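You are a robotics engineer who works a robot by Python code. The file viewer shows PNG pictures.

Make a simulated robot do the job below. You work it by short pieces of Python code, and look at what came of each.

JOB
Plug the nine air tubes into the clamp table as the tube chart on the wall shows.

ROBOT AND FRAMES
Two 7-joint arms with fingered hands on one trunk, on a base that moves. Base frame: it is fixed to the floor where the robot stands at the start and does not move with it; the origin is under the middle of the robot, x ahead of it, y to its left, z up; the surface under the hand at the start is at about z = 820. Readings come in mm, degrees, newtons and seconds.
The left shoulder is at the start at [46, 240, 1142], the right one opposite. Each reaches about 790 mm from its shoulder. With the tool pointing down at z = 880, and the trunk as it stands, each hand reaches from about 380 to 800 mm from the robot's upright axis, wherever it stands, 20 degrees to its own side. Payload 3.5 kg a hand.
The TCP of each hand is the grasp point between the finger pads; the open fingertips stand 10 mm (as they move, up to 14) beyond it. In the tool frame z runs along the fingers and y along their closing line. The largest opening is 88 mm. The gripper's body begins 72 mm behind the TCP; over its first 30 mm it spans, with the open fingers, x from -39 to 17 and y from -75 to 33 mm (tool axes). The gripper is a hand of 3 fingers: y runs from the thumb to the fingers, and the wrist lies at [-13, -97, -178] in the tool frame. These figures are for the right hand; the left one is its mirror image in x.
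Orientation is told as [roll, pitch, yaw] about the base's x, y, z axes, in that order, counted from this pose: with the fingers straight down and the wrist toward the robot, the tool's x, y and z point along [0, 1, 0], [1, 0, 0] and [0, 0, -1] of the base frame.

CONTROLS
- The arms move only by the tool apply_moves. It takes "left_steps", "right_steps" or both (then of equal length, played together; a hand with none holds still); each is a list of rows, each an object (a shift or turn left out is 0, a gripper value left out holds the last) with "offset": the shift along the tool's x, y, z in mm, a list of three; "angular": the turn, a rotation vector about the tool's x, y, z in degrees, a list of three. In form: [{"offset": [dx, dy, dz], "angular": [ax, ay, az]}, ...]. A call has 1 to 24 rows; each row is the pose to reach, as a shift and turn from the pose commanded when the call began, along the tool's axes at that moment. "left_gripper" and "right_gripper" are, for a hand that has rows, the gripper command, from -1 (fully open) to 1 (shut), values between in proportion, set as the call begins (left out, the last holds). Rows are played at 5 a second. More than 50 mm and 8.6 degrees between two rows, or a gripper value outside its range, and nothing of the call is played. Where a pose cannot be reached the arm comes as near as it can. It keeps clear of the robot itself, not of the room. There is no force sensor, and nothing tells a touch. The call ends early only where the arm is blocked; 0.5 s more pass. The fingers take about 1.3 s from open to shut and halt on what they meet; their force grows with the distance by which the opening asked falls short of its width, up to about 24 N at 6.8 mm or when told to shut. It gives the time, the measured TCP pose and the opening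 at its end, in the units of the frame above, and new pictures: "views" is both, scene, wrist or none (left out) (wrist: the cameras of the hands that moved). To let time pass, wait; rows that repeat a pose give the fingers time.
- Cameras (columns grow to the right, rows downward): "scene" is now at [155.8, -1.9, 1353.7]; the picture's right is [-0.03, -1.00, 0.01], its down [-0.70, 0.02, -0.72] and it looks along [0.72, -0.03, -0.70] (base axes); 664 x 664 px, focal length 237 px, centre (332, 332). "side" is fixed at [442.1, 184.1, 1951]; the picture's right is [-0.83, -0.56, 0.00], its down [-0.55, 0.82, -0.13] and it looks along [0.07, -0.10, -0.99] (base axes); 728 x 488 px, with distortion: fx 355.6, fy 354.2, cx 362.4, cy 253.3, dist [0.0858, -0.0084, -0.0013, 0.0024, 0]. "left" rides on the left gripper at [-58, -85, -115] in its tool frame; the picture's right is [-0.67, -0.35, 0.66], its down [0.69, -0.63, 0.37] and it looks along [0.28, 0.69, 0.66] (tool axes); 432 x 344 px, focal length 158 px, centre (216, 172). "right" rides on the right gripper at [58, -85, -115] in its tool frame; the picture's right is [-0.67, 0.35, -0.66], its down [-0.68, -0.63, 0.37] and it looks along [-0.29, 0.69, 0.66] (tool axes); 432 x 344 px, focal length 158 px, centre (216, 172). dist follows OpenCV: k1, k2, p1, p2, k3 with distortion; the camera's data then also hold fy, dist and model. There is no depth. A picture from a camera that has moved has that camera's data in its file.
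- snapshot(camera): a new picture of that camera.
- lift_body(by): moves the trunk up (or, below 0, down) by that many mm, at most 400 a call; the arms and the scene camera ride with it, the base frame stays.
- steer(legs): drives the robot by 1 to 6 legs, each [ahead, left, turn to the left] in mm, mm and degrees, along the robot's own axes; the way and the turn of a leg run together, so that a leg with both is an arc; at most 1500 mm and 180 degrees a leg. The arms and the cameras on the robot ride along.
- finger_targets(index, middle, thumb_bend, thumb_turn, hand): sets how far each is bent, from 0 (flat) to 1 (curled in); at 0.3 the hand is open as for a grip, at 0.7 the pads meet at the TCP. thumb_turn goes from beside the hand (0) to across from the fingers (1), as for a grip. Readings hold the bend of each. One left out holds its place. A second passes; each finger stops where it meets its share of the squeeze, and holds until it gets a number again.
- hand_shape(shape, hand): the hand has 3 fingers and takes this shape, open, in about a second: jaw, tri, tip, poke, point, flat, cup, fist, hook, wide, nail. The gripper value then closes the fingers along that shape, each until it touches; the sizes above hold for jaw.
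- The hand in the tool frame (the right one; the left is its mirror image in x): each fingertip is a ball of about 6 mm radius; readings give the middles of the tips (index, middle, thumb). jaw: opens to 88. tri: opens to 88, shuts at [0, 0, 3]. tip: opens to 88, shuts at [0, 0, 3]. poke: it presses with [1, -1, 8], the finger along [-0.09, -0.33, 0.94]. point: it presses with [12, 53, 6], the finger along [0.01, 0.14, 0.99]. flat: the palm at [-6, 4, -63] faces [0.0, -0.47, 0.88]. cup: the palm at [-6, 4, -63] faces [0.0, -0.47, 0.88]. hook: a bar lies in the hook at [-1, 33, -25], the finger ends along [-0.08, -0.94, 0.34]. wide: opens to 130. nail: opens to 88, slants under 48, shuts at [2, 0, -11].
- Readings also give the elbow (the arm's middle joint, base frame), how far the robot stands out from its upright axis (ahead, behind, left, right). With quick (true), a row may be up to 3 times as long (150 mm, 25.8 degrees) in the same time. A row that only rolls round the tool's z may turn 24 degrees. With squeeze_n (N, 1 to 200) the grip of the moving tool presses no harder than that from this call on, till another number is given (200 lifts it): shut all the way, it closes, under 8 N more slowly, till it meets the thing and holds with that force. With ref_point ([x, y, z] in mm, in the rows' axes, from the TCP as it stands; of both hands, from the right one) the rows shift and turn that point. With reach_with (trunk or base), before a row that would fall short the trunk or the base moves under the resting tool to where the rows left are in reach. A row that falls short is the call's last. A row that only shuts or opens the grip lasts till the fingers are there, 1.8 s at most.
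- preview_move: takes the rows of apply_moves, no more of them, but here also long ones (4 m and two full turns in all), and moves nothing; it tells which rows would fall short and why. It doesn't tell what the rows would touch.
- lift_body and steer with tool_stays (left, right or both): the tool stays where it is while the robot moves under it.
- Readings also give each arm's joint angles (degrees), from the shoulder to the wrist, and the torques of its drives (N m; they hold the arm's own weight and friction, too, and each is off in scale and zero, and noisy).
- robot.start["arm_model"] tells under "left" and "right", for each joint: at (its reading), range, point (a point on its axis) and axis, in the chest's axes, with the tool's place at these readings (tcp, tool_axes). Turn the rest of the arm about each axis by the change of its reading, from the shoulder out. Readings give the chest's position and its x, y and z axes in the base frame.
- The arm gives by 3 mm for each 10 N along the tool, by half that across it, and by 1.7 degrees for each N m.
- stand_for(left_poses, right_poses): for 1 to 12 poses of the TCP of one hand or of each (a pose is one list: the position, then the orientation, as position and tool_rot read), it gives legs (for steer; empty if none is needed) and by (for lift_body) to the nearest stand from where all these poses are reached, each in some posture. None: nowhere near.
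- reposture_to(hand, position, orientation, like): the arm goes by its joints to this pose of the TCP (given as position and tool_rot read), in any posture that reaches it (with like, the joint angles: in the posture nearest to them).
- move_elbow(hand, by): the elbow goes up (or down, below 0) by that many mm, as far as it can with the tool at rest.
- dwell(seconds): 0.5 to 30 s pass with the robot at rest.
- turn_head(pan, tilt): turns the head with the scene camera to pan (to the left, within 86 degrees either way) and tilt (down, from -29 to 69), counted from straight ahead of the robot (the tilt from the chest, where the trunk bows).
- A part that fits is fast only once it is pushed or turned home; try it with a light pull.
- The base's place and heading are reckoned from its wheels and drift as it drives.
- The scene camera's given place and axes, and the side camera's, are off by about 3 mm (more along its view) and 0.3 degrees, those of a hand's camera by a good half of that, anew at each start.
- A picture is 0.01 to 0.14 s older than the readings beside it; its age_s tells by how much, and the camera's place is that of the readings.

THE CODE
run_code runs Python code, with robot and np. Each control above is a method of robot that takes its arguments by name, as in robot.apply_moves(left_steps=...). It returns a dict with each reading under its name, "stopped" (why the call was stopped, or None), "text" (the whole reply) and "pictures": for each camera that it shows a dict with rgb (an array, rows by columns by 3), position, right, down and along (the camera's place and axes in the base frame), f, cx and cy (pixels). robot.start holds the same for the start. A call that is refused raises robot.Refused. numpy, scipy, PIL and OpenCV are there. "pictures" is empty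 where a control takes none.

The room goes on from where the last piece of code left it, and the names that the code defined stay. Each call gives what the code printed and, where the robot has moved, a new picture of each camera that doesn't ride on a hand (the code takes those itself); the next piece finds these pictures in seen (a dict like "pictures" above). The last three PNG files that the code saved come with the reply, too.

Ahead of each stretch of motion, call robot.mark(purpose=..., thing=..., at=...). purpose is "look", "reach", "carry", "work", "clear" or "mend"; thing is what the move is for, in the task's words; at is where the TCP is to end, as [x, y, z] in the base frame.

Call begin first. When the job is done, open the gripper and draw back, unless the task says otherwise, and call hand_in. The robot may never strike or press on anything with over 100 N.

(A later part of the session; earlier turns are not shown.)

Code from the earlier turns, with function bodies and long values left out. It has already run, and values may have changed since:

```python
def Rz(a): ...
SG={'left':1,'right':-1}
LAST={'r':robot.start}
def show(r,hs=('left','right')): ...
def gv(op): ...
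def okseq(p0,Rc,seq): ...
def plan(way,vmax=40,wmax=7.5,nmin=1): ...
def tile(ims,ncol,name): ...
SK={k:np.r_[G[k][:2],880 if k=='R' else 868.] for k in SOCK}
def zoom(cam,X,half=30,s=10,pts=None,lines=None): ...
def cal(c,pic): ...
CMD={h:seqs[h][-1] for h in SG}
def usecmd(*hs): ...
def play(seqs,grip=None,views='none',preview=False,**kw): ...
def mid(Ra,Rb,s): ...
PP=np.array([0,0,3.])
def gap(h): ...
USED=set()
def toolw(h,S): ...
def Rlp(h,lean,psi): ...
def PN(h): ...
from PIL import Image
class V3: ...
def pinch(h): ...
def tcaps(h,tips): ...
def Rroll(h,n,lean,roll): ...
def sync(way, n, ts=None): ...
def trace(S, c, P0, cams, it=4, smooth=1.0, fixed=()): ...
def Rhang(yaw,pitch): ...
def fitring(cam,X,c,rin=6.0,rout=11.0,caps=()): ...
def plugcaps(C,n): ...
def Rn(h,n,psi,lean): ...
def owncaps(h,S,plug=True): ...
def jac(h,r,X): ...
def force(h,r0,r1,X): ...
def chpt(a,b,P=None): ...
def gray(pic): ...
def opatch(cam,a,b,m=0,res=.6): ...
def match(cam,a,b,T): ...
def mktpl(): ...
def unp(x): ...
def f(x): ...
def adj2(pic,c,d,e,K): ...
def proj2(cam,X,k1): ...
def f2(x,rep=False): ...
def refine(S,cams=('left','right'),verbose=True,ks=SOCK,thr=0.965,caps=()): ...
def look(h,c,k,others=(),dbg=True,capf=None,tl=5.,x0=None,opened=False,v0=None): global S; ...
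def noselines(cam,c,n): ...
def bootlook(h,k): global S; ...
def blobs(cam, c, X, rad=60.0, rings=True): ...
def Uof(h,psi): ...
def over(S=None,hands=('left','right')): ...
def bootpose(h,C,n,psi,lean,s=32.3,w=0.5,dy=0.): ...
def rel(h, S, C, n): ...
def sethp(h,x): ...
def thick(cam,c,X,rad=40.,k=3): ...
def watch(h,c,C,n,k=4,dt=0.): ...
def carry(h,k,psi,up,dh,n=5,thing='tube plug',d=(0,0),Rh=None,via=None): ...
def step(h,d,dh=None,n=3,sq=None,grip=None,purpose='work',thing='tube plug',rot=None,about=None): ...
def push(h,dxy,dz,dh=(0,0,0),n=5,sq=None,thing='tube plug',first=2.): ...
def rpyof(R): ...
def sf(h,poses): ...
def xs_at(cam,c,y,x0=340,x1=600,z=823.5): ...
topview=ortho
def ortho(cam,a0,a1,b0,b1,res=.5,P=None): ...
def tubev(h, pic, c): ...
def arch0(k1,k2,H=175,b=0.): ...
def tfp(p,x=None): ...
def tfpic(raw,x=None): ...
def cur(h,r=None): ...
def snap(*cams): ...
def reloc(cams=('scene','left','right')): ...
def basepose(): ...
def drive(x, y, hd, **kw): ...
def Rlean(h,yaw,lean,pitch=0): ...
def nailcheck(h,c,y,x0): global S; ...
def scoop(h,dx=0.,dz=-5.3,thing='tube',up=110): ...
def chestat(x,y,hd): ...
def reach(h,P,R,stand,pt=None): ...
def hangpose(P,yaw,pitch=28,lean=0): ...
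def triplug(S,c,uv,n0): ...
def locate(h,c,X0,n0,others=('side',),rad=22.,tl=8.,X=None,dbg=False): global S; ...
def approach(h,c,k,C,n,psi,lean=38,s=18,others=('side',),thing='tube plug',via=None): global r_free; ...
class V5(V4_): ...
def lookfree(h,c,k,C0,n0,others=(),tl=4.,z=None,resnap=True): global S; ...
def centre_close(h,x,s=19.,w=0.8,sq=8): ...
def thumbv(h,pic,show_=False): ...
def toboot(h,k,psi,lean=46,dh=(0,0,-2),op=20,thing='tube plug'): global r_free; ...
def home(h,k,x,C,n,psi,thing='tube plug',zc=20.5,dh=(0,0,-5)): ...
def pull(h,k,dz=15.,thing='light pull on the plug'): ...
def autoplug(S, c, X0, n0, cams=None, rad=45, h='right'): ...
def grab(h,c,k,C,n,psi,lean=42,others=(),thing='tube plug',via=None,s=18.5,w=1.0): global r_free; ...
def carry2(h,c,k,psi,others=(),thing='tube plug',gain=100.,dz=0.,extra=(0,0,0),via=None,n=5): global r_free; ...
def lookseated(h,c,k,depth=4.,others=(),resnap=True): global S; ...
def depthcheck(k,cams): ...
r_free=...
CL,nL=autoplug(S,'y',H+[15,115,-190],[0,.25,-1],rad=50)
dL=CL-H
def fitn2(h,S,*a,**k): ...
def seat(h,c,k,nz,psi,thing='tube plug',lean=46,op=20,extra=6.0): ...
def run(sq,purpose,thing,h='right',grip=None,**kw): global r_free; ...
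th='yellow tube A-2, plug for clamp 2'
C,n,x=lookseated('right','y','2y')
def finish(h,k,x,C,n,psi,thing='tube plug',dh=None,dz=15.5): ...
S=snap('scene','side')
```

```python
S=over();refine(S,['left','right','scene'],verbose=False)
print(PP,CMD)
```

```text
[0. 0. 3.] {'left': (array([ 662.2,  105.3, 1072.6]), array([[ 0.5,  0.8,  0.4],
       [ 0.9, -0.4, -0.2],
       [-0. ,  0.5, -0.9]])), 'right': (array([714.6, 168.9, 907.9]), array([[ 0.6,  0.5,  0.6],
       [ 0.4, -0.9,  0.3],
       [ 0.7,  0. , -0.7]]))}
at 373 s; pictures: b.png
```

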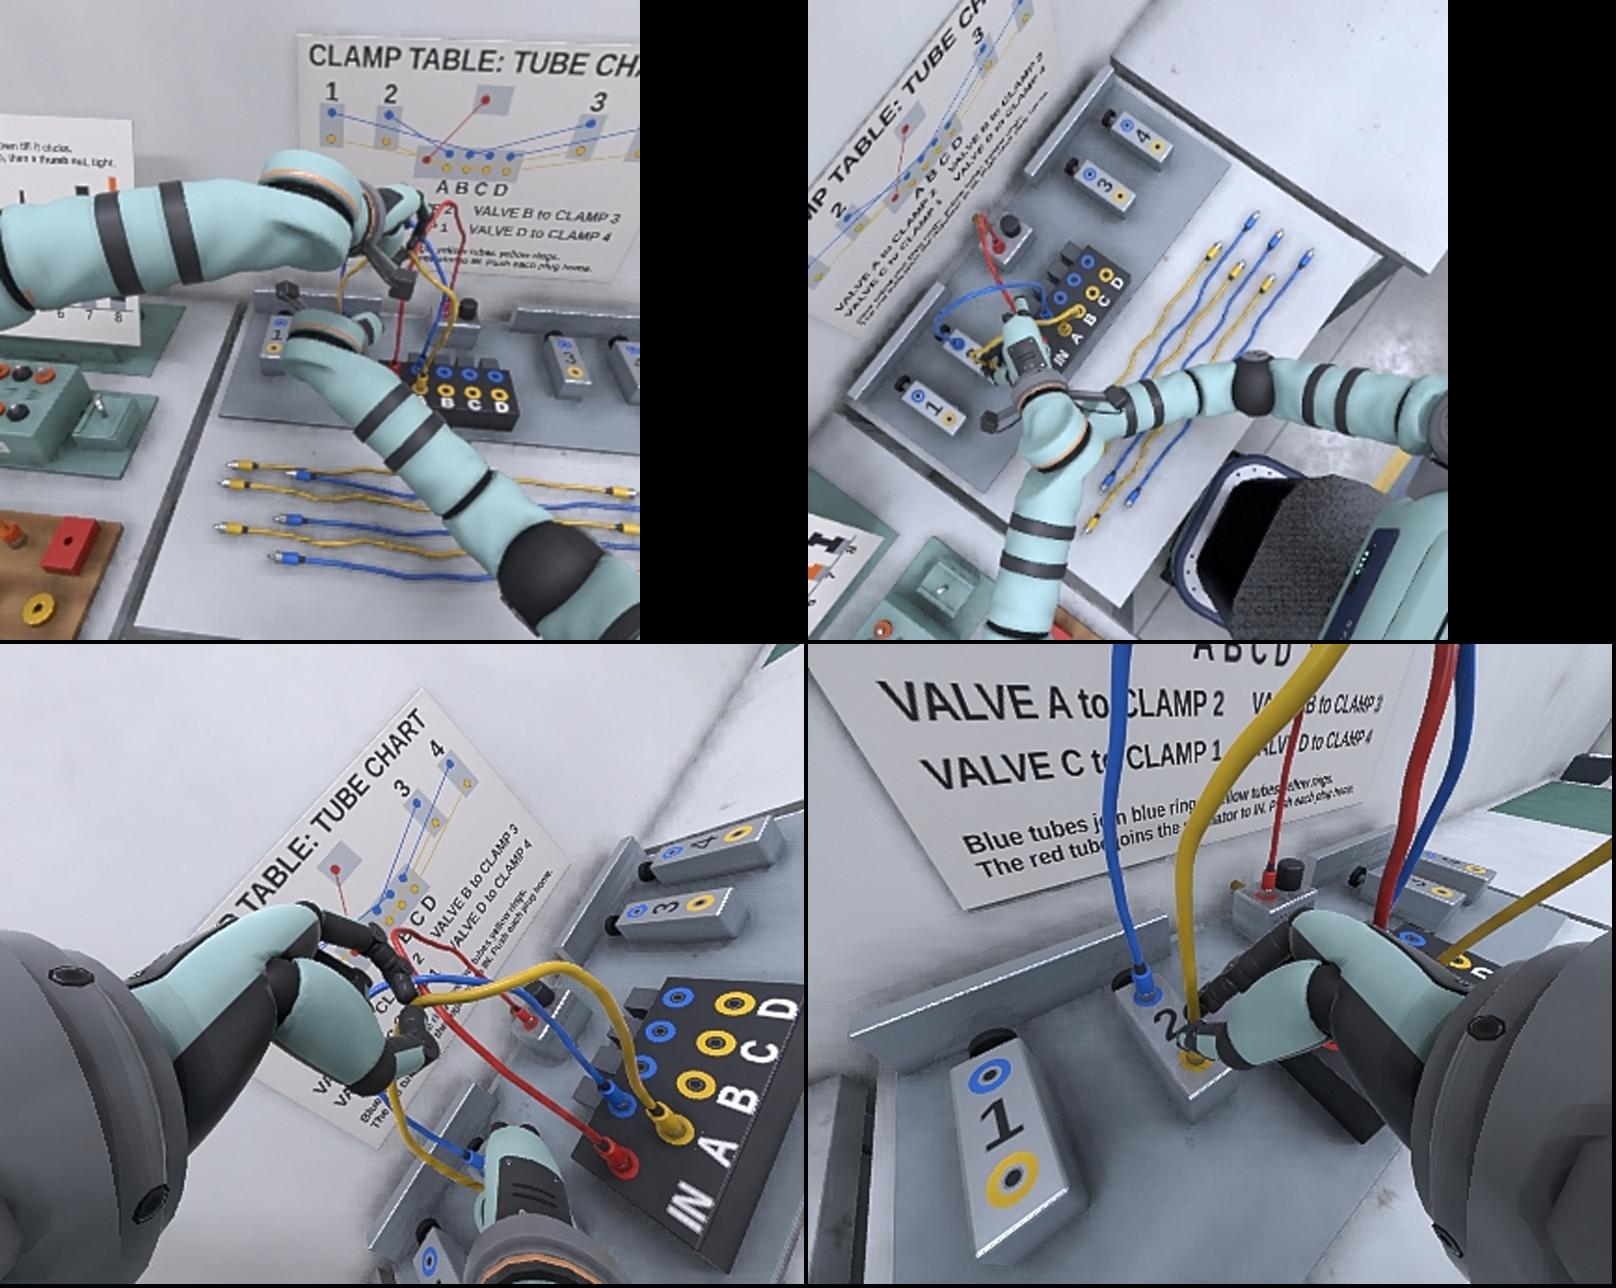

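```python
ARCH={}
def arch(k1,k2,apex=None,L=445.):
    A,B=SK[k1]+[0,0,36],SK[k2]+[0,0,36];a=np.linalg.norm(B-A)/2
    t=np.linspace(0,np.pi,41)
    for b in np.arange(260,60,-1.):
        P=(A+B)/2-np.cos(t)[:,None]*(B-A)/2+np.sin(t)[:,None]**.8*np.array([0,0,b])
        if np.linalg.norm(np.diff(P,axis=0),axis=1).sum()<L: break
    if apex is not None: P=P+(np.array(apex)-P[20])*np.sin(t)[:,None]**2
    leg=lambda k:SK[k]+np.array([[0,0,z] for z in (0,9,18,27)])
    return np.vstack([leg(k1),P,leg(k2)[::-1]])
ARCH['R']=arch('IN','R',(743,38,1091));ARCH['Ab']=arch('Ab','2b',(735,105,1080));ARCH['Ay']=arch('Ay','2y')
def handcaps(h,op):
    s=-SG[h];o=op/2+6;tips=[[3*s,o,3],None,[0,-o,3]];m=np.array([s,1,1.])
    ti=np.array(tips[0],float)
    cp=tcaps(h,tips)+[(ti+[s*6,15,-40],np.array([8,22,-75])*m,11.),(np.array([-7,-2,-49])*m,np.array([-8,28,-45])*m,8.),(np.array([-8,28,-45])*m,np.array([-10,22,-78])*m,11.),
        (np.array([-11,8,-85])*m,np.array([-11,-48,-85])*m,25.),(np.array([-13,-62,-125])*m,np.array([-13,-97,-178])*m,45.),(np.array([58,-85,-115])*m,np.array([45,-95,-135])*m,22.)]
    return cp
def segd(P,A,B):
    d=B-A;t=np.clip((P-A)@d/(d@d),0,1);return np.linalg.norm(P-A-t[:,None]*d,axis=1)
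def clear(h,seq,op=26,extra={},skip=()):
    cp=handcaps(h,op);out={};seq=[cur(h)]+list(seq)
    ps=[(p0+(p1-p0)*t,mid(R0_,R1,t),i+t) for i,((p0,R0_),(p1,R1)) in enumerate(zip(seq[:-1],seq[1:])) for t in(.33,.66,1)]
    for k,P in {**ARCH,**extra}.items():
        if k in skip: continue
        b=min((segd(P,p+R@A,p+R@B).min()-r-3,round(i,1),j) for p,R,i in ps for j,(A,B,r) in enumerate(cp));out[k]=(round(float(b[0]),1),b[1],b[2])
    print(h,'clearance (mm,row,part)',out)
print(SG)
def before(P,R,to):
    # pose now that the drive to the stand `to` takes to (P,R)
    b,h0=basepose();Q=Rz(h0-to[2]);return Q@(np.array(P,float)-[to[0],to[1],0])+[b[0],b[1],0],Q@R
ST0=(44,0,0)
usecmd('left','right');pR,RR=cur('right');pL,RL=cur('left')
Rw=Rlp('right',42,35);pw,Rw_=before((545,-285,985),Rw,ST0)
Rp=Rhang(0,0);pl,Rl_=before(np.array((417,-26,900))-Rp@PN('left'),Rp,ST0)
way={'right':[(pR+[-22,-2,6],RR),(np.array([635,150,935.]),mid(RR,Rw_,.15)),(np.array([590,80,965.]),mid(RR,Rw_,.4)),(np.array([570,-10,980.]),mid(RR,Rw_,.75)),(pw,Rw_)],
     'left':[(pL-RL[:,2]*18+[0,0,4],RL),(pL+[-60,25,35],RL),(np.array([540,160,1090.]),mid(RL,Rl_,.3)),(np.array([470,170,1020.]),mid(RL,Rl_,.65)),(pl+[0,0,20],Rl_)]}
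sq=sync(way,13,[0,.1,.28,.5,.74,1])
print(pw,pl,[okseq(*cur(h),sq[h]) for h in sq]);clear('right',sq['right']);clear('left',sq['left'],30)
print(play(sq,preview=True)['text'][:900])
```

```text
{'left': 1, 'right': -1}
[568.7 -78.7 985. ] [413.1 165.8 888.8] [True, True]
right clearance (mm,row,part) {'R': (12.3, 0.3, 7), 'Ab': (44.7, 0.3, 2), 'Ay': (7.9, 1, 2)}
left clearance (mm,row,part) {'R': (33.5, 0.3, 2), 'Ab': (34.4, 0.3, 2), 'Ay': (-7.7, 1, 2)}
every row is in reach
left fingertips at the last pose, as now bent (base frame): [[416.0, 158.0, 920.0], [406.0, 171.0, 959.0], [402.0, 159.0, 921.0]]
right fingertips at the last pose, as now bent (base frame): [[573.0, -77.0, 983.0], [546.0, -114.0, 1012.0], [560.0, -74.0, 980.0]]
at 373 s; pictures: scene, side
```

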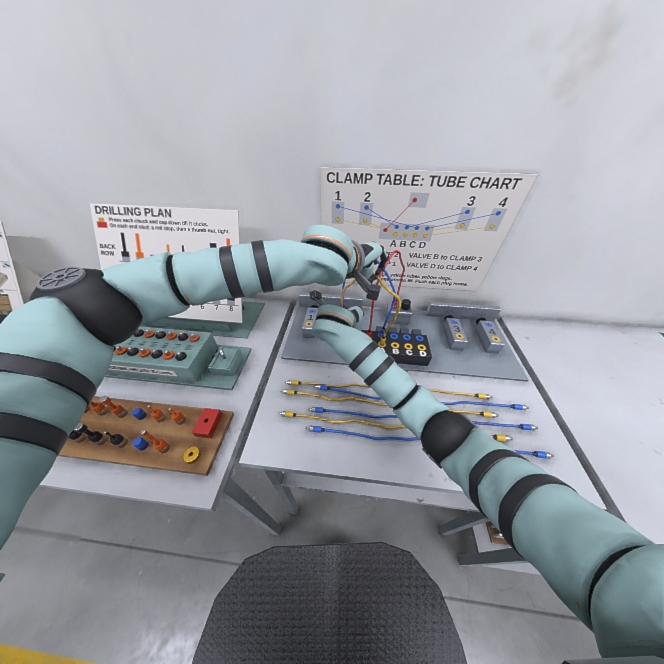

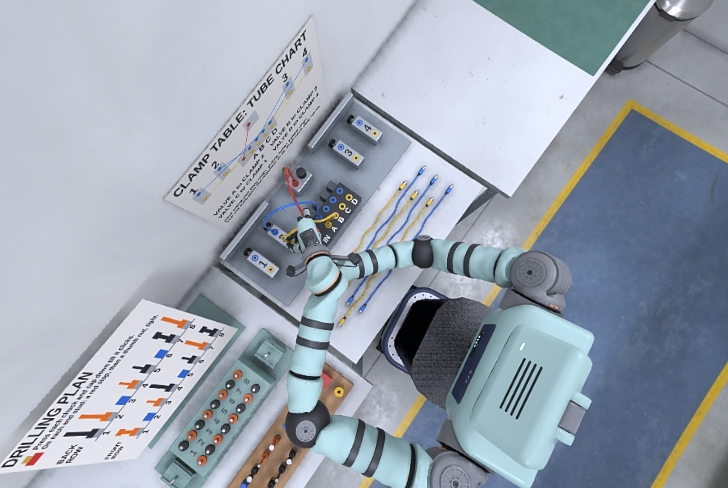

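```python
def handhand(sq,opl=30,opr=30):
    cl,cr=handcaps('left',opl),handcaps('right',opr);best=(1e9,)
    n=len(next(iter(sq.values())))
    for i in range(n):
        pl,Rl=sq['left'][i] if 'left' in sq else cur('left');pr,Rr=sq['right'][i] if 'right' in sq else cur('right')
        for a,(A,B,r) in enumerate(cl):
            P=pl+np.linspace(A,B,5)@Rl.T
            for b,(C_,D_,r2) in enumerate(cr): best=min(best,(round(float(segd(P,pr+Rr@C_,pr+Rr@D_).min()-r-r2),1),i,a,b))
    print('hand-hand',best);return best[0]
way={'right':[(pR+[-22,-2,4],RR),(np.array([635,150,930.]),mid(RR,Rw_,.15)),(np.array([590,70,955.]),mid(RR,Rw_,.45)),(np.array([570,-30,978.]),mid(RR,Rw_,.85)),(pw,Rw_)],
     'left':[(pL-RL[:,2]*18+[0,0,4],RL),(pL+[-45,25,45],RL),(np.array([555,175,1125.]),mid(RL,Rl_,.25)),(np.array([470,180,1050.]),mid(RL,Rl_,.62)),(pl+[0,0,20],Rl_)]}
sq=sync(way,13,[0,.1,.27,.48,.72,1])
sq={'right':[(pR+[0,0,-3],RR)]*2+sq['right'],'left':[(pL,RL)]*2+sq['left']}
clear('right',sq['right']);clear('left',sq['left'],30)
if handhand(sq)>25:
    r=run(sq,'clear','yellow tube A-2',grip={'right':gv(26),'left':gv(36)},squeeze_n=200)
```

```text
right clearance (mm,row,part) {'R': (11.2, 0.3, 7), 'Ab': (41.2, 1, 2), 'Ay': (7.6, 3, 2)}
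left clearance (mm,row,part) {'R': (30.5, 0.3, 2), 'Ab': (32.2, 0.3, 2), 'Ay': (-7.5, 3, 2)}
hand-hand (39.4, 6, 0, 9)
t 377.2 stopped None chest [54.4, 147.9, 1143.4]
left [411.2, 162.9, 911.7] [-0.1, -0.3, 6.5] open 35.2 tips [[-0.7, 23.6, -10.1], [7.2, -3.7, -40.1], [-1.2, -25.5, -11.0]] elb [385.1, 417.3, 1210.6] q [108.0, 27.1, -96.6, 125.5, 87.9, -104.9, 160.9]
right [566.5, -78.0, 983.5] [48.1, 0.0, -28.5] open 26.8 tips [[0.5, 18.9, 3.2], [-5.6, -3.8, -39.9], [-0.5, -20.3, 2.0]] elb [215.8, -278.1, 927.0] q [16.0, 43.1, 8.4, 130.0, 64.1, -88.5, 105.3]
left gap 49.1
at 377 s; pictures: scene, side
```

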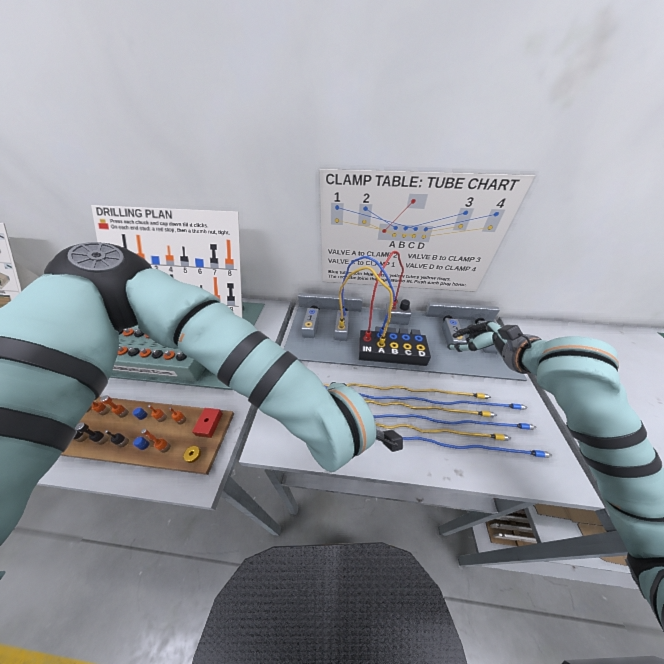

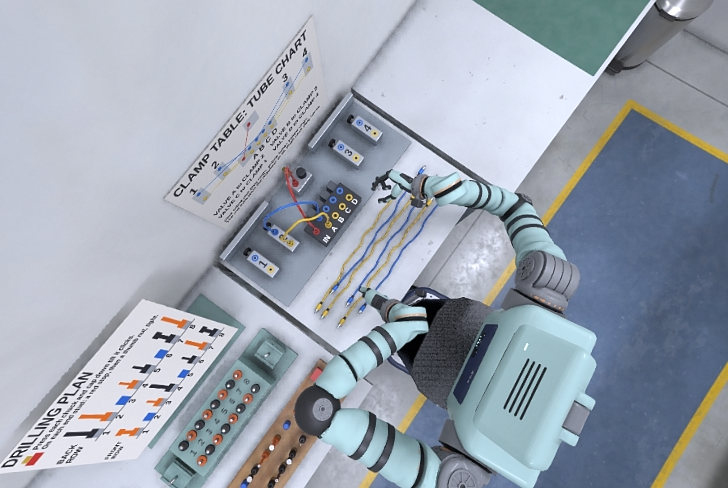

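```python
robot.mark(purpose='reach',thing='blue tube B-3',at=[417.,-26.,909.])
r=drive(*ST0);reloc();print(basepose(),cur('left')[0],cur('right')[0])
S=over();refine(S,['left','right','scene'],verbose=False)
for cn in('left','scene'):
    cam=cal(cn,S[cn])
    for y in(0,-15,-26,-40,-55): print(cn,y,'b',xs_at(cam,'b',y,390,560),'y',xs_at(cam,'y',y,390,560))
cams=['left','right','scene']
ims=[]
for k in('Ay','2y','Ab','2b','IN'): ims+=depthcheck(k,cams)[:2]
tile(ims,4,'a.png')
```

```text
None 379.0 [43.0, -0.3, -0.3]
TF [ 0.8 -0.8 -0. ] {'scene': 10, 'left': 30, 'right': 34} rms px 0.35
(array([43.8, -0.6]), np.float64(-0.34369695914757376)) [413.8 -29.9 910.1] [ 542.8 -287.6  983.2]
left 0 b [417.4, 469.6, 516.7] y [444.3, 497.6, 546.9]
left -15 b [419.1, 471.4, 519.0] y [440.0, 492.1, 542.4]
left -26 b [417.7, 470.0, 518.8] y [436.3, 491.4, 540.2]
left -40 b [415.9, 468.6, 517.4] y [436.8, 492.6, 541.6]
left -55 b [411.6, 464.4, 514.6] y [438.2, 494.3, 543.3]
scene 0 b [] y []
scene -15 b [] y []
scene -26 b [] y []
scene -40 b [] y [522.2]
scene -55 b [] y [507.6]
centre [666.62  57.87 874.13] dir [ 0.04 -0.02 -1.  ] nose [667.67  57.45 846.55] sd [1.86 0.37 1.94 1.03 2.77] rms 0.062 ['scene']
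Ay centre-socket [12.4  1.9  5.4] tilt [ 2.2 -0.9]
centre [715.61 170.33 888.69] dir [ 0.24  0.08 -0.97] nose [722.27 172.47 861.99] sd [0.8  0.27 0.76 0.73 1.76] rms 0.049 ['scene']
2y centre-socket [-0.6  0.5 19.9] tilt [13.8  4.5]
centre [689.04  50.15 893.41] dir [ 0.52  0.07 -0.85] nose [703.26  52.03 869.83] sd [0.58 0.22 0.38 0.72 1.09] rms 0.085 ['left', 'scene']
Ab centre-socket [-1.2 -4.5 24.7] tilt [29.5  3.9]
centre [781.74 170.86 884.46] dir [ 0.1  -0.04 -0.99] nose [784.47 169.78 857.01] sd [0.66 0.3  0.55 1.39 2.5 ] rms 0.053 ['scene']
2b centre-socket [ 5.5  3.1 15.7] tilt [ 5.7 -2.2]
centre [671.49  93.82 890.49] dir [ 0.13  0.06 -0.99] nose [674.97  95.56 863.17] sd [0.71 0.23 0.96 0.78 2.28] rms 0.06 ['scene']
IN centre-socket [-2.1 -0.5 21.7] tilt [7.2 3.6]
at 379 s; pictures: scene, side, b.png, a.png
```

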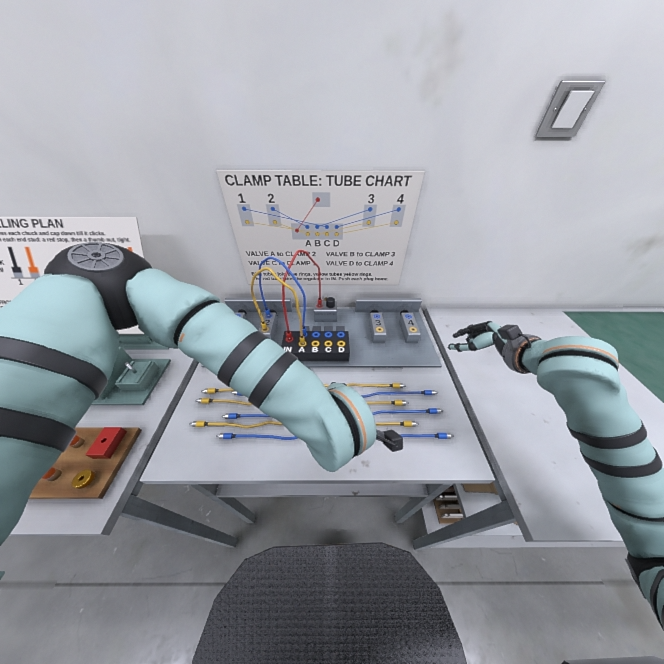

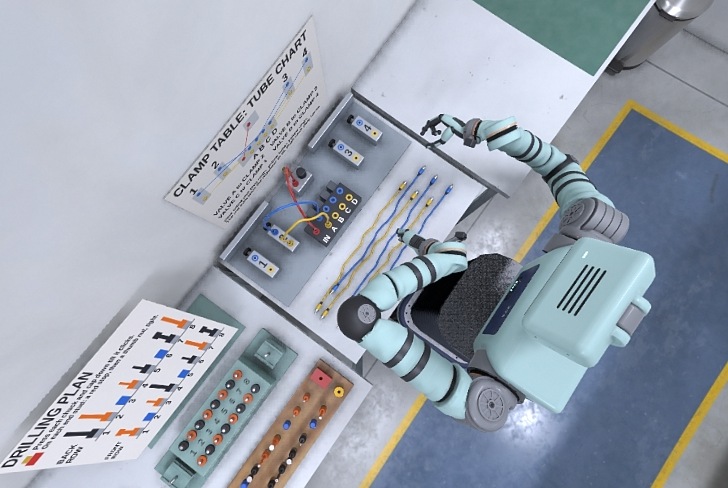

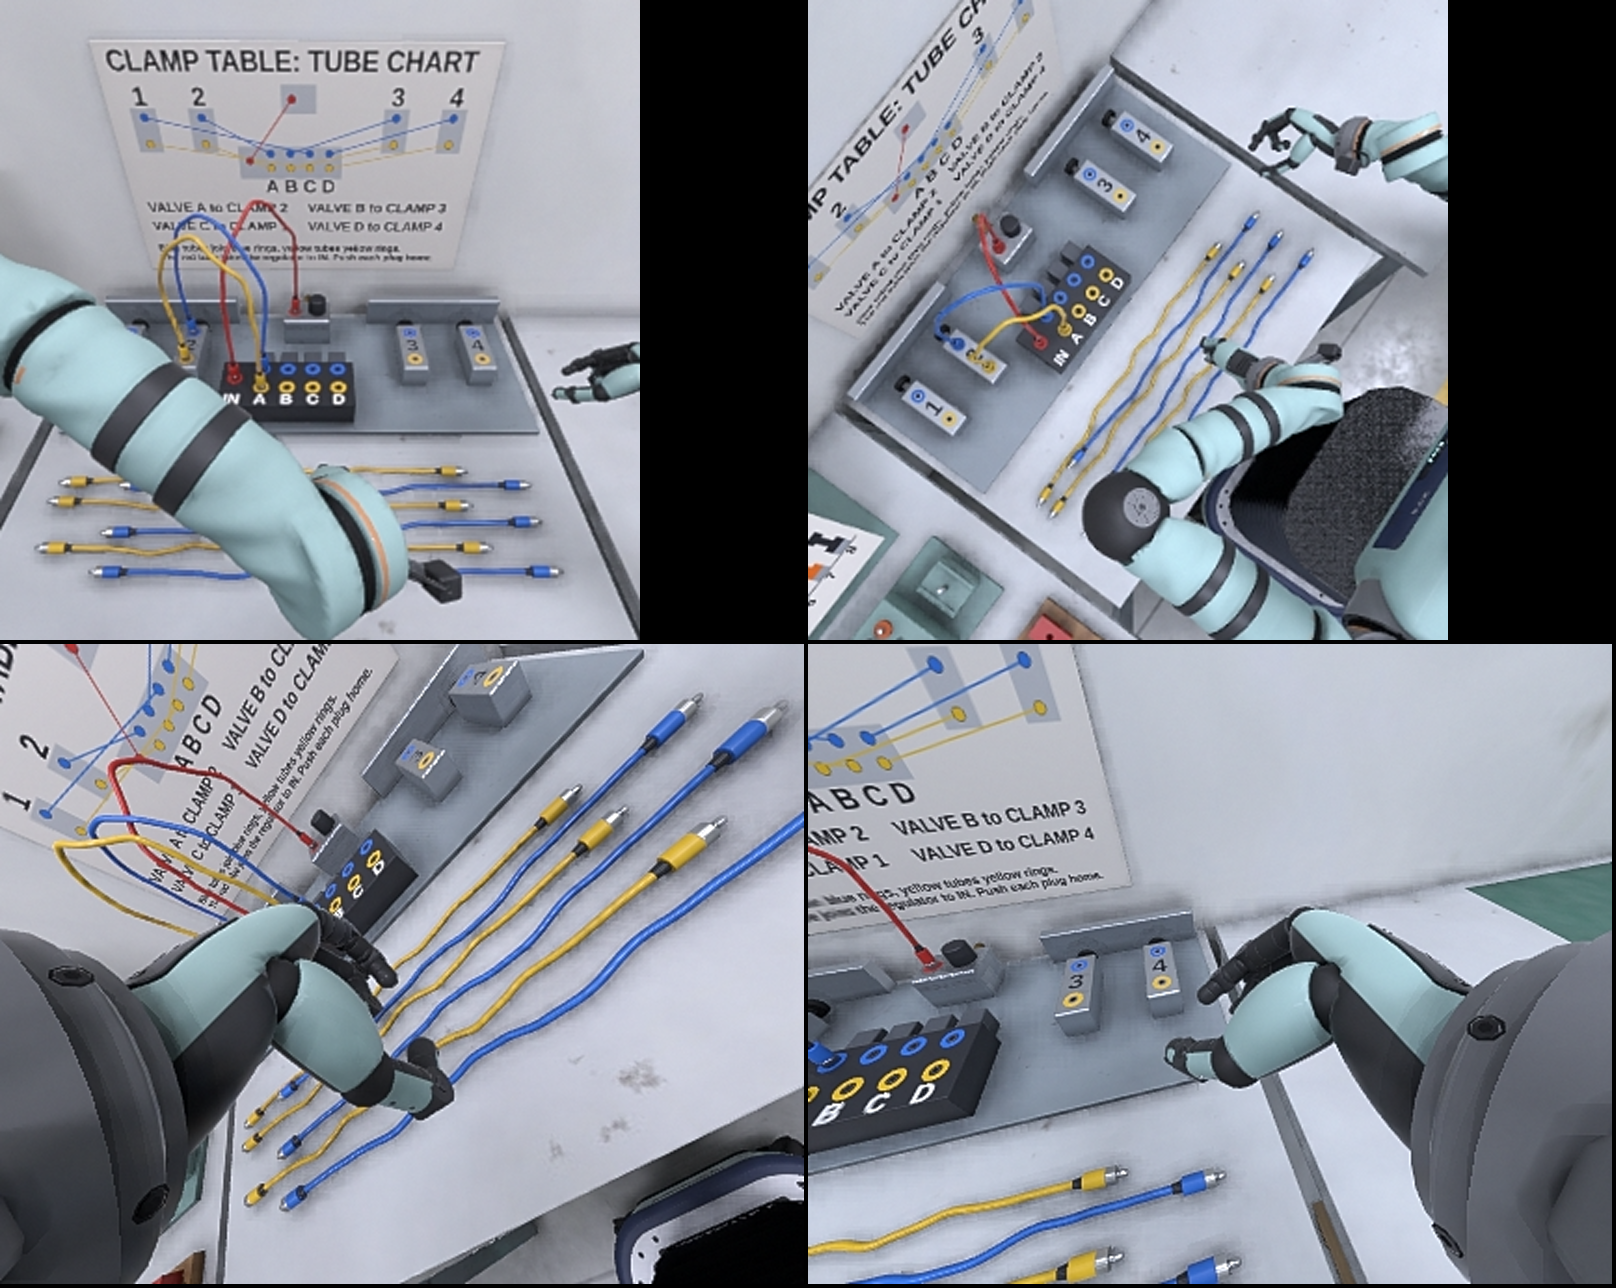

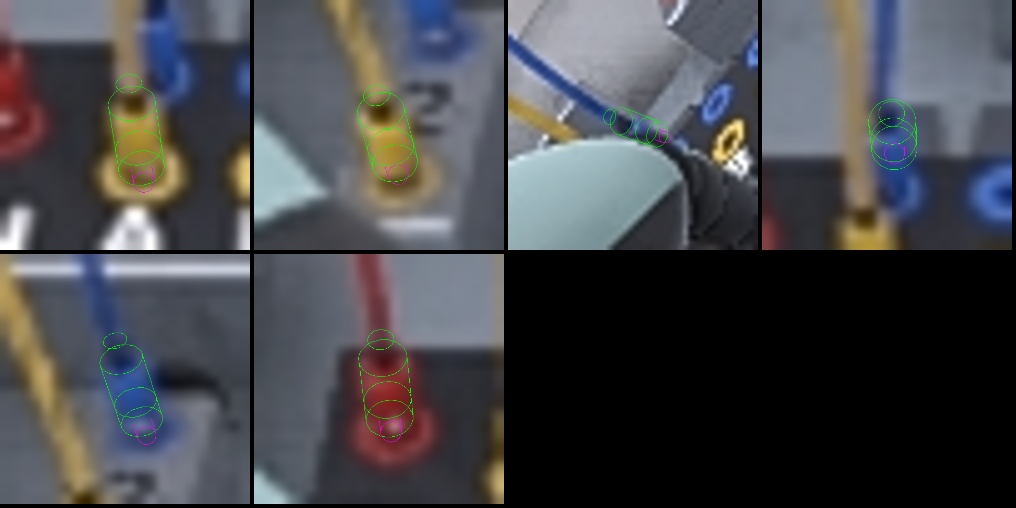

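```python
th='blue tube B-3'
def hover(x,y,yaw,th,op=16,via=None):
    global r_free
    usecmd('left');Rp=Rhang(yaw,0);p=np.array([x,y,831.5])-Rp@PN('left')
    sq=plan({'left':list(via or [])+[(p+[0,0,22],Rp),(p,Rp)]},vmax=30)
    return run(sq,'reach',th,h='left',grip={'left':gv(op)})
r=hover(412,-52,-8,th)
if r: nailcheck('left','b',-52,412)
```

```text
t 380.5 stopped None chest [58.5, -3.3, 1144.3]
left [413.9, -47.9, 820.4] [-0.4, 0.1, -8.2] open 16.0 tips [[-2.0, 11.1, -10.3], [7.2, -3.7, -40.1], [-2.8, -13.9, -11.8]] elb [418.6, 215.6, 1129.3] q [95.1, 20.4, -102.5, 116.8, 68.8, -98.4, 152.2]
right [541.2, -284.9, 983.8] [48.0, 0.0, -35.0] open 26.8 tips [[0.5, 18.9, 3.2], [-5.6, -3.8, -39.9], [-0.5, -20.3, 2.0]] elb [169.7, -443.5, 928.2] q [16.0, 43.3, 8.5, 129.9, 64.2, -88.6, 105.3]
left gap 25.1
tips [424.4 -52.4 831.1] [399.6 -49.6 832.6] track [0.5 1.8 0.5]
-52 b [413.9] y []
-59 b [410.9] y [439.3]
-66 b [409.3] y [440.3]
-74 b [408.4] y [441.8]
at 380 s; pictures: scene, side, a.png
```

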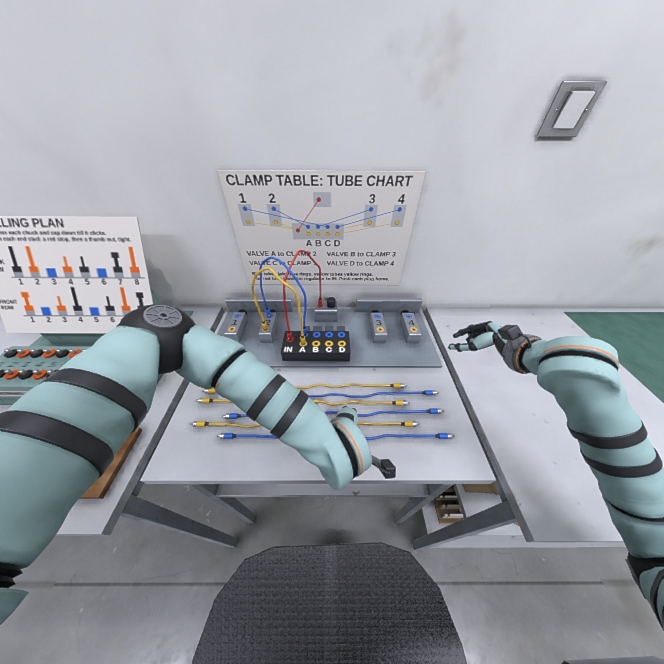

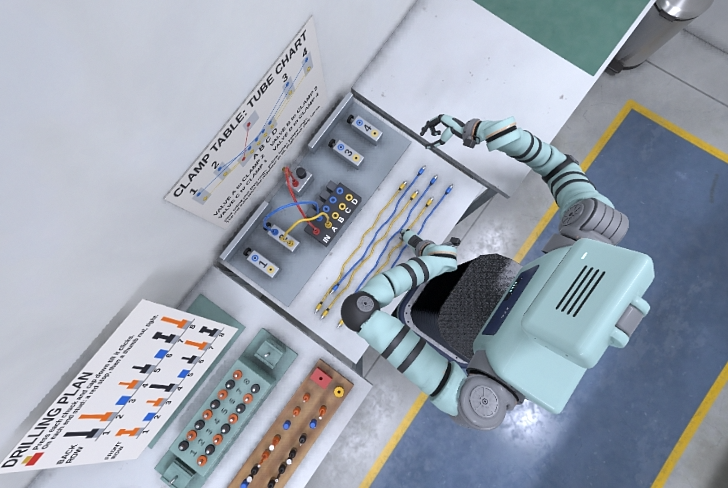

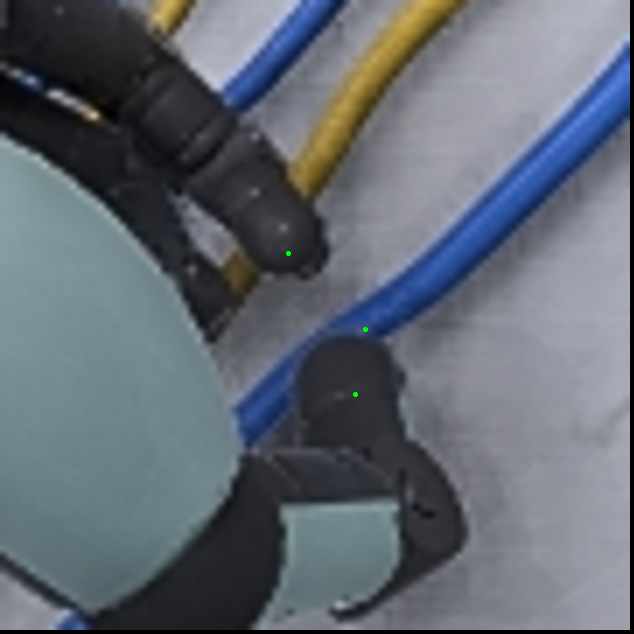

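```python
r=scoop('left',dx=.6,dz=-5.5,thing=th,up=38)
S=snap('left');cam=cal('left',S['left']);p,R=toolw('left',S);tile([zoom(cam,p+R@PN('left'),60,5)],1,'a.png')
```

```text
t 381.4 None pos [413.3, -49.2, 816.9] cmd [413.8 -50.7 814.8] F [0.2 0.  3.8] gap 29.6 [[-2.4, 14.1, -11.0], [7.2, -3.7, -40.1], [-2.6, -15.5, -10.9]]
t 382.9 None pos [412.4, -48.7, 817.9] cmd [413.8 -50.7 814.8] F [-1.6 -0.1  5.4] gap 13.7 [[-2.8, 8.3, -10.5], [6.8, -2.9, -39.0], [-1.9, -5.3, -11.5]]
0.6 [[-2.5, 8.3, -10.2], [7.7, -2.0, -47.9], [-3.1, -5.9, -10.6]] 14.2 [422.2, 223.7, 1153.1]
at 385 s; pictures: scene, side, a.png
```

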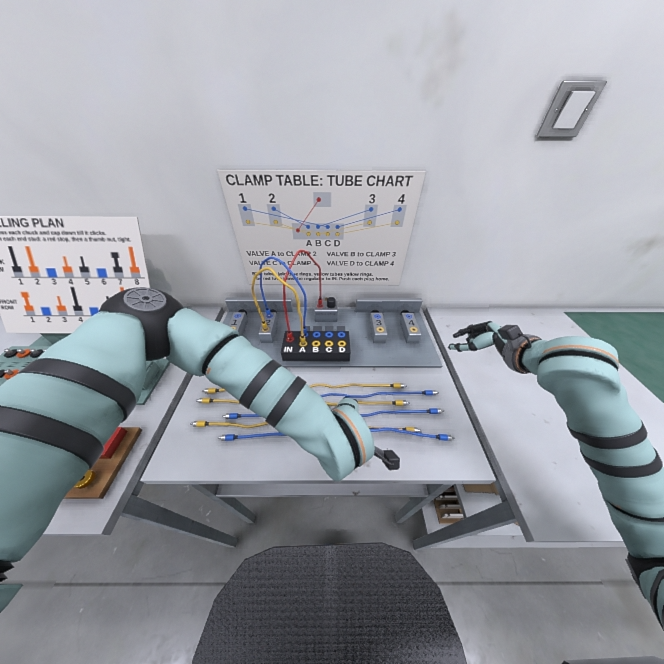

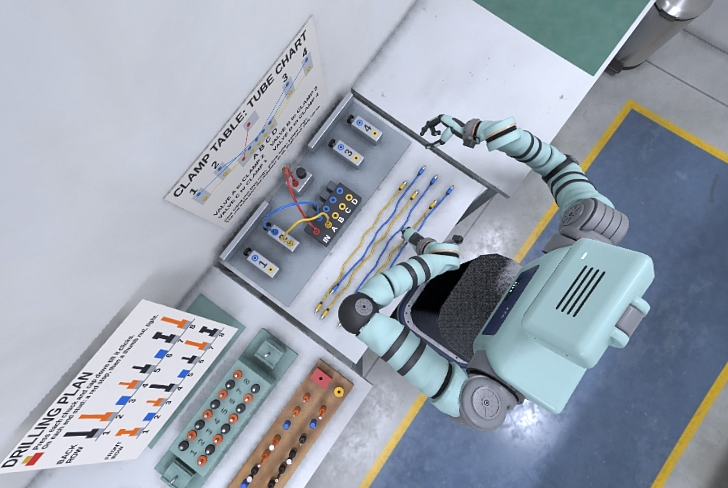

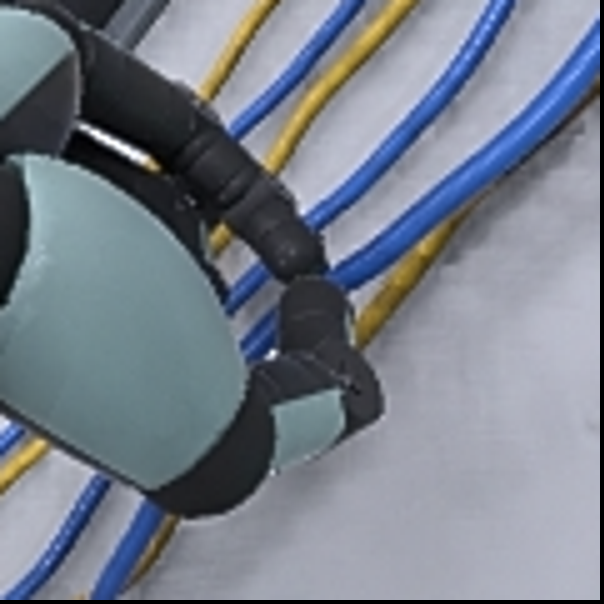

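```python
usecmd('left','right')
way={'left':[hangpose((414,-53,960),-6,8),hangpose((425,-58,1070),-2,20),hangpose((490,-78,1125),5,27),hangpose((600,-100,1135),12,28)]}
sq=plan(way,vmax=34);print(len(sq['left']));handhand(sq,4,26)
r=run(sq,'carry',th,h='left')
S=over();refine(S,['left','right','scene'],verbose=False)
H=np.array((600,-100,1135.));C,n=autoplug(S,'b',H+Rz(12)@[8,120,-218],[0,.2,-1])
```

```text
14
hand-hand (90.1, 12, 9, 9)
t 392.2 stopped None chest [58.7, -2.8, 1144.2]
left [606.8, -92.8, 1126.1] [-0.3, -27.7, 12.3] open 0.4 tips [[-2.5, 8.3, -10.2], [7.7, -2.0, -47.9], [-3.1, -5.9, -10.6]] elb [387.0, 164.2, 1286.6] q [124.0, 19.9, -88.4, 84.0, 89.7, -112.0, 140.8]
right [541.4, -284.9, 983.7] [48.0, 0.1, -35.0] open 26.8 tips [[0.5, 18.9, 3.2], [-5.6, -3.8, -39.9], [-0.5, -20.3, 2.0]] elb [169.2, -445.7, 928.5] q [16.0, 43.2, 8.4, 129.9, 64.1, -88.6, 105.3]
left gap 14.2
no plug {'scene': [(316.5, 334.5, 3.0, 499.6, 580.7), (308.5, 335.5, 3.0, 504.2, 580.6), (308.8, 341.8, 2.3, 644.6, 581.4)], 'side': [(355.2, 214.5, 2.4, 956.3, 1060.4)], 'left': [(258.2, 317.5, 4.6, 297.7, 344.6), (246.2, 304.5, 2.4, 556.8, 342.4)], 'right': []}
at 395 s; pictures: scene, side, b.png
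```

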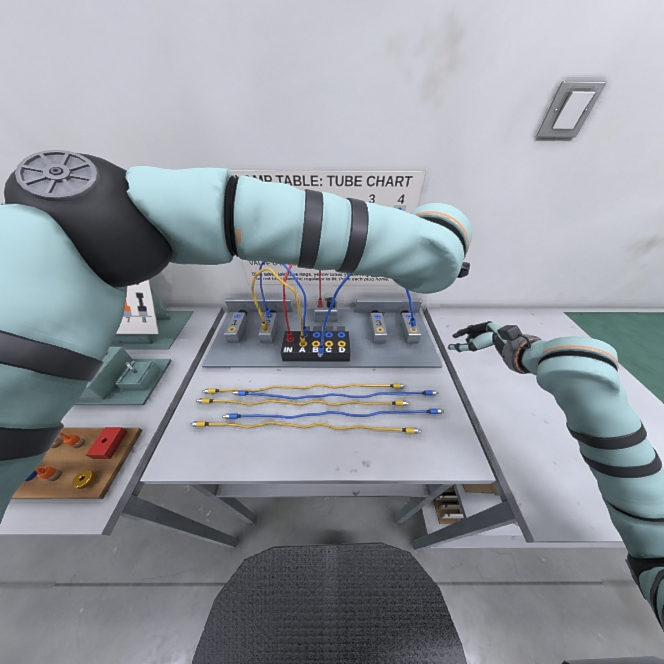

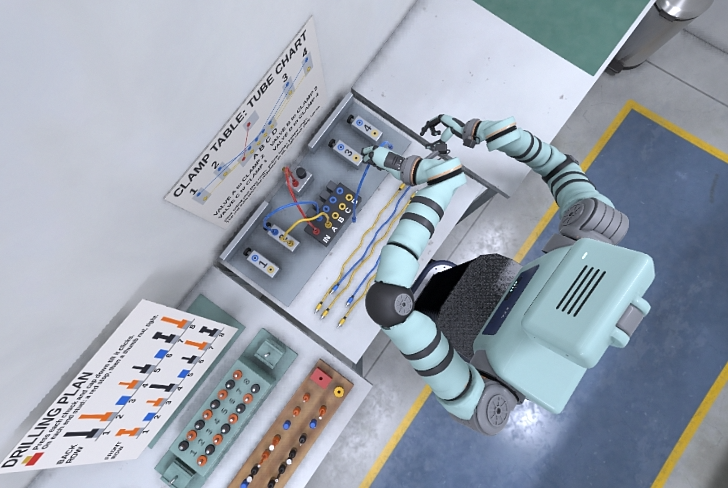

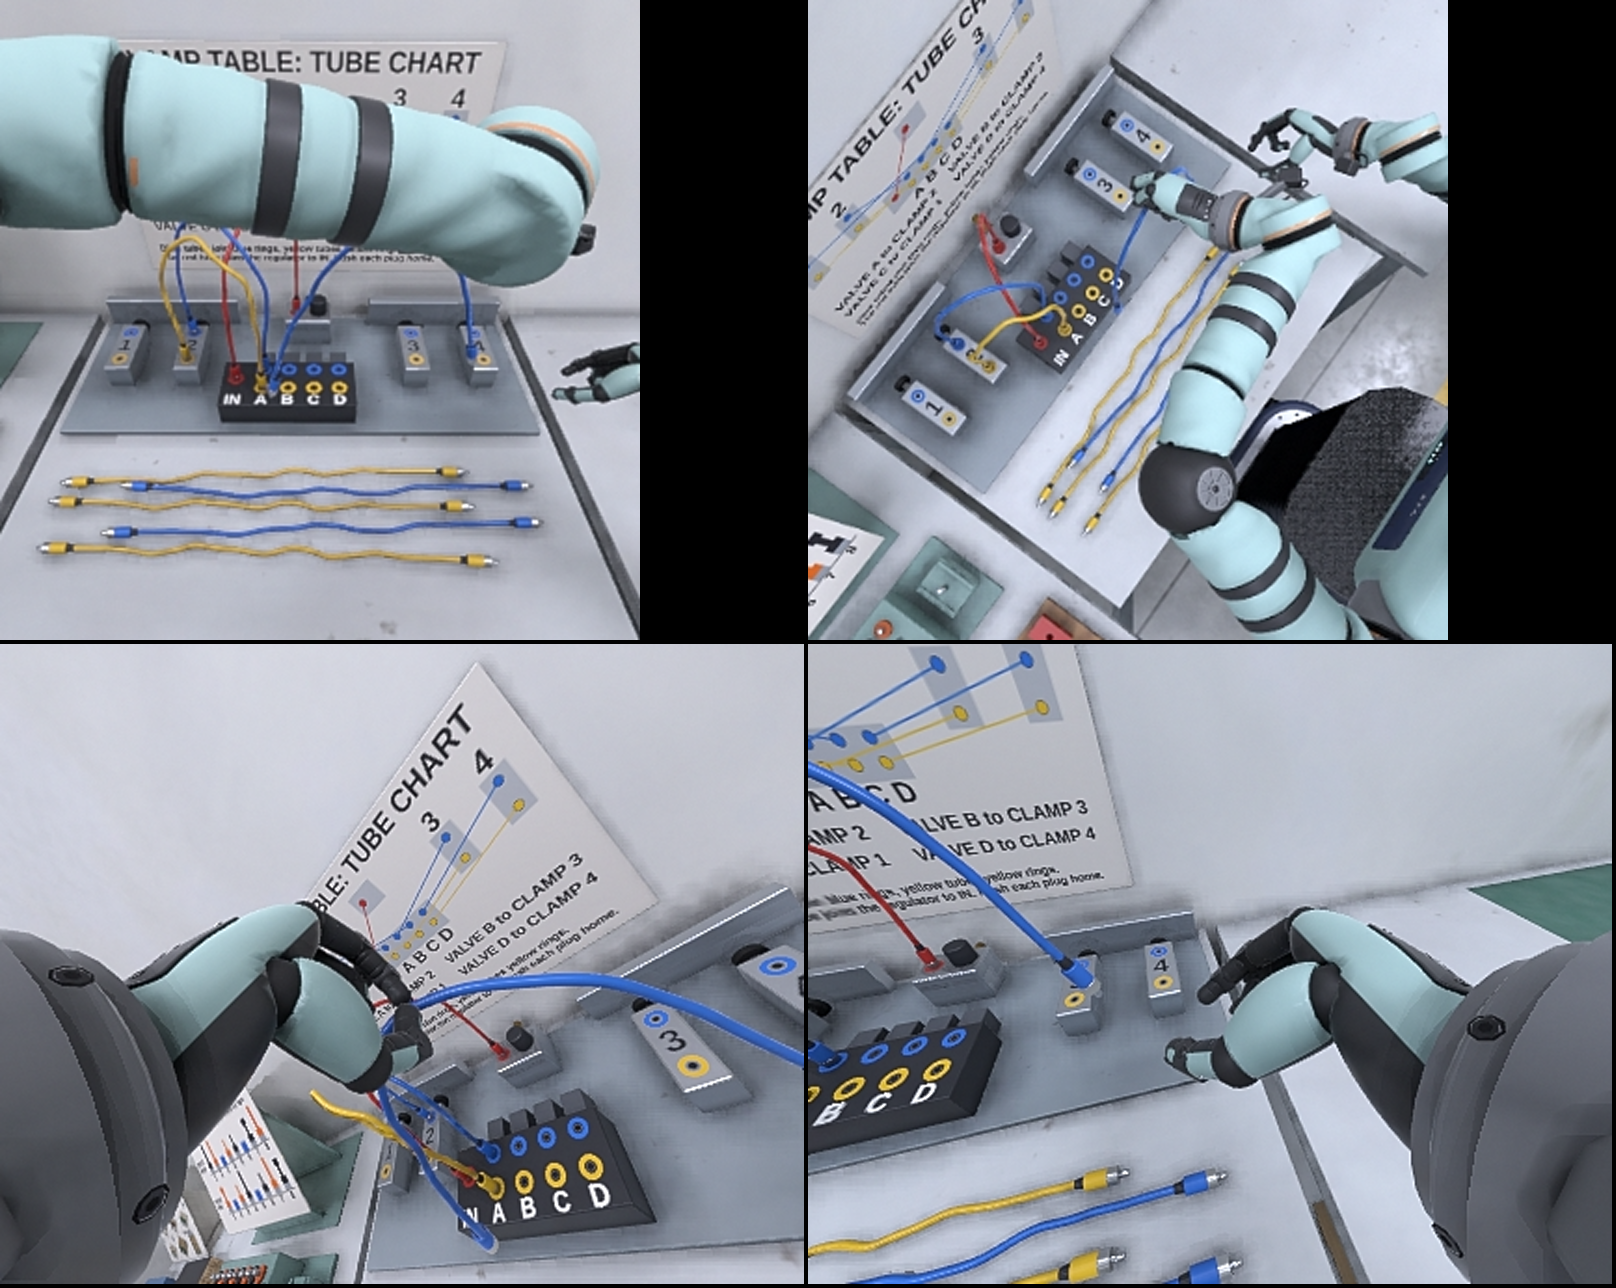

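```python
S=over();refine(S,['left','right','scene'],verbose=False)
C,n=autoplug(S,'b',H+Rz(12)@[8,120,-218],[0,.2,-1]);i1=np.array(Image.open('a.png'))
C2,n2=autoplug(S,'b',H+Rz(12)@[8,-112,-168],[0,-.3,-1]);i2=np.array(Image.open('a.png'));tile([i1,i2],1,'a.png')
```

```text
tri [593.7  10.8 910.3] [1.  0.7 1.5] ['scene', 'side', 'left']
centre [593.55   9.61 916.52] dir [ 0.01  0.17 -0.99] nose [593.77  14.24 889.31] sd [0.06 0.08 0.13 0.21 0.17] rms 0.065 ['scene', 'side', 'left']
tri [ 617.  -219.6  974.5] [1.5 0.8 1.1] ['scene', 'side', 'right']
centre [ 617.55 -218.52  976.06] dir [ 0.07 -0.32 -0.94] nose [ 619.43 -227.46  950.01] sd [0.08 0.04 0.07 0.17 0.28] rms 0.052 ['scene', 'side', 'right']
at 396 s; pictures: b.png, a.png
```

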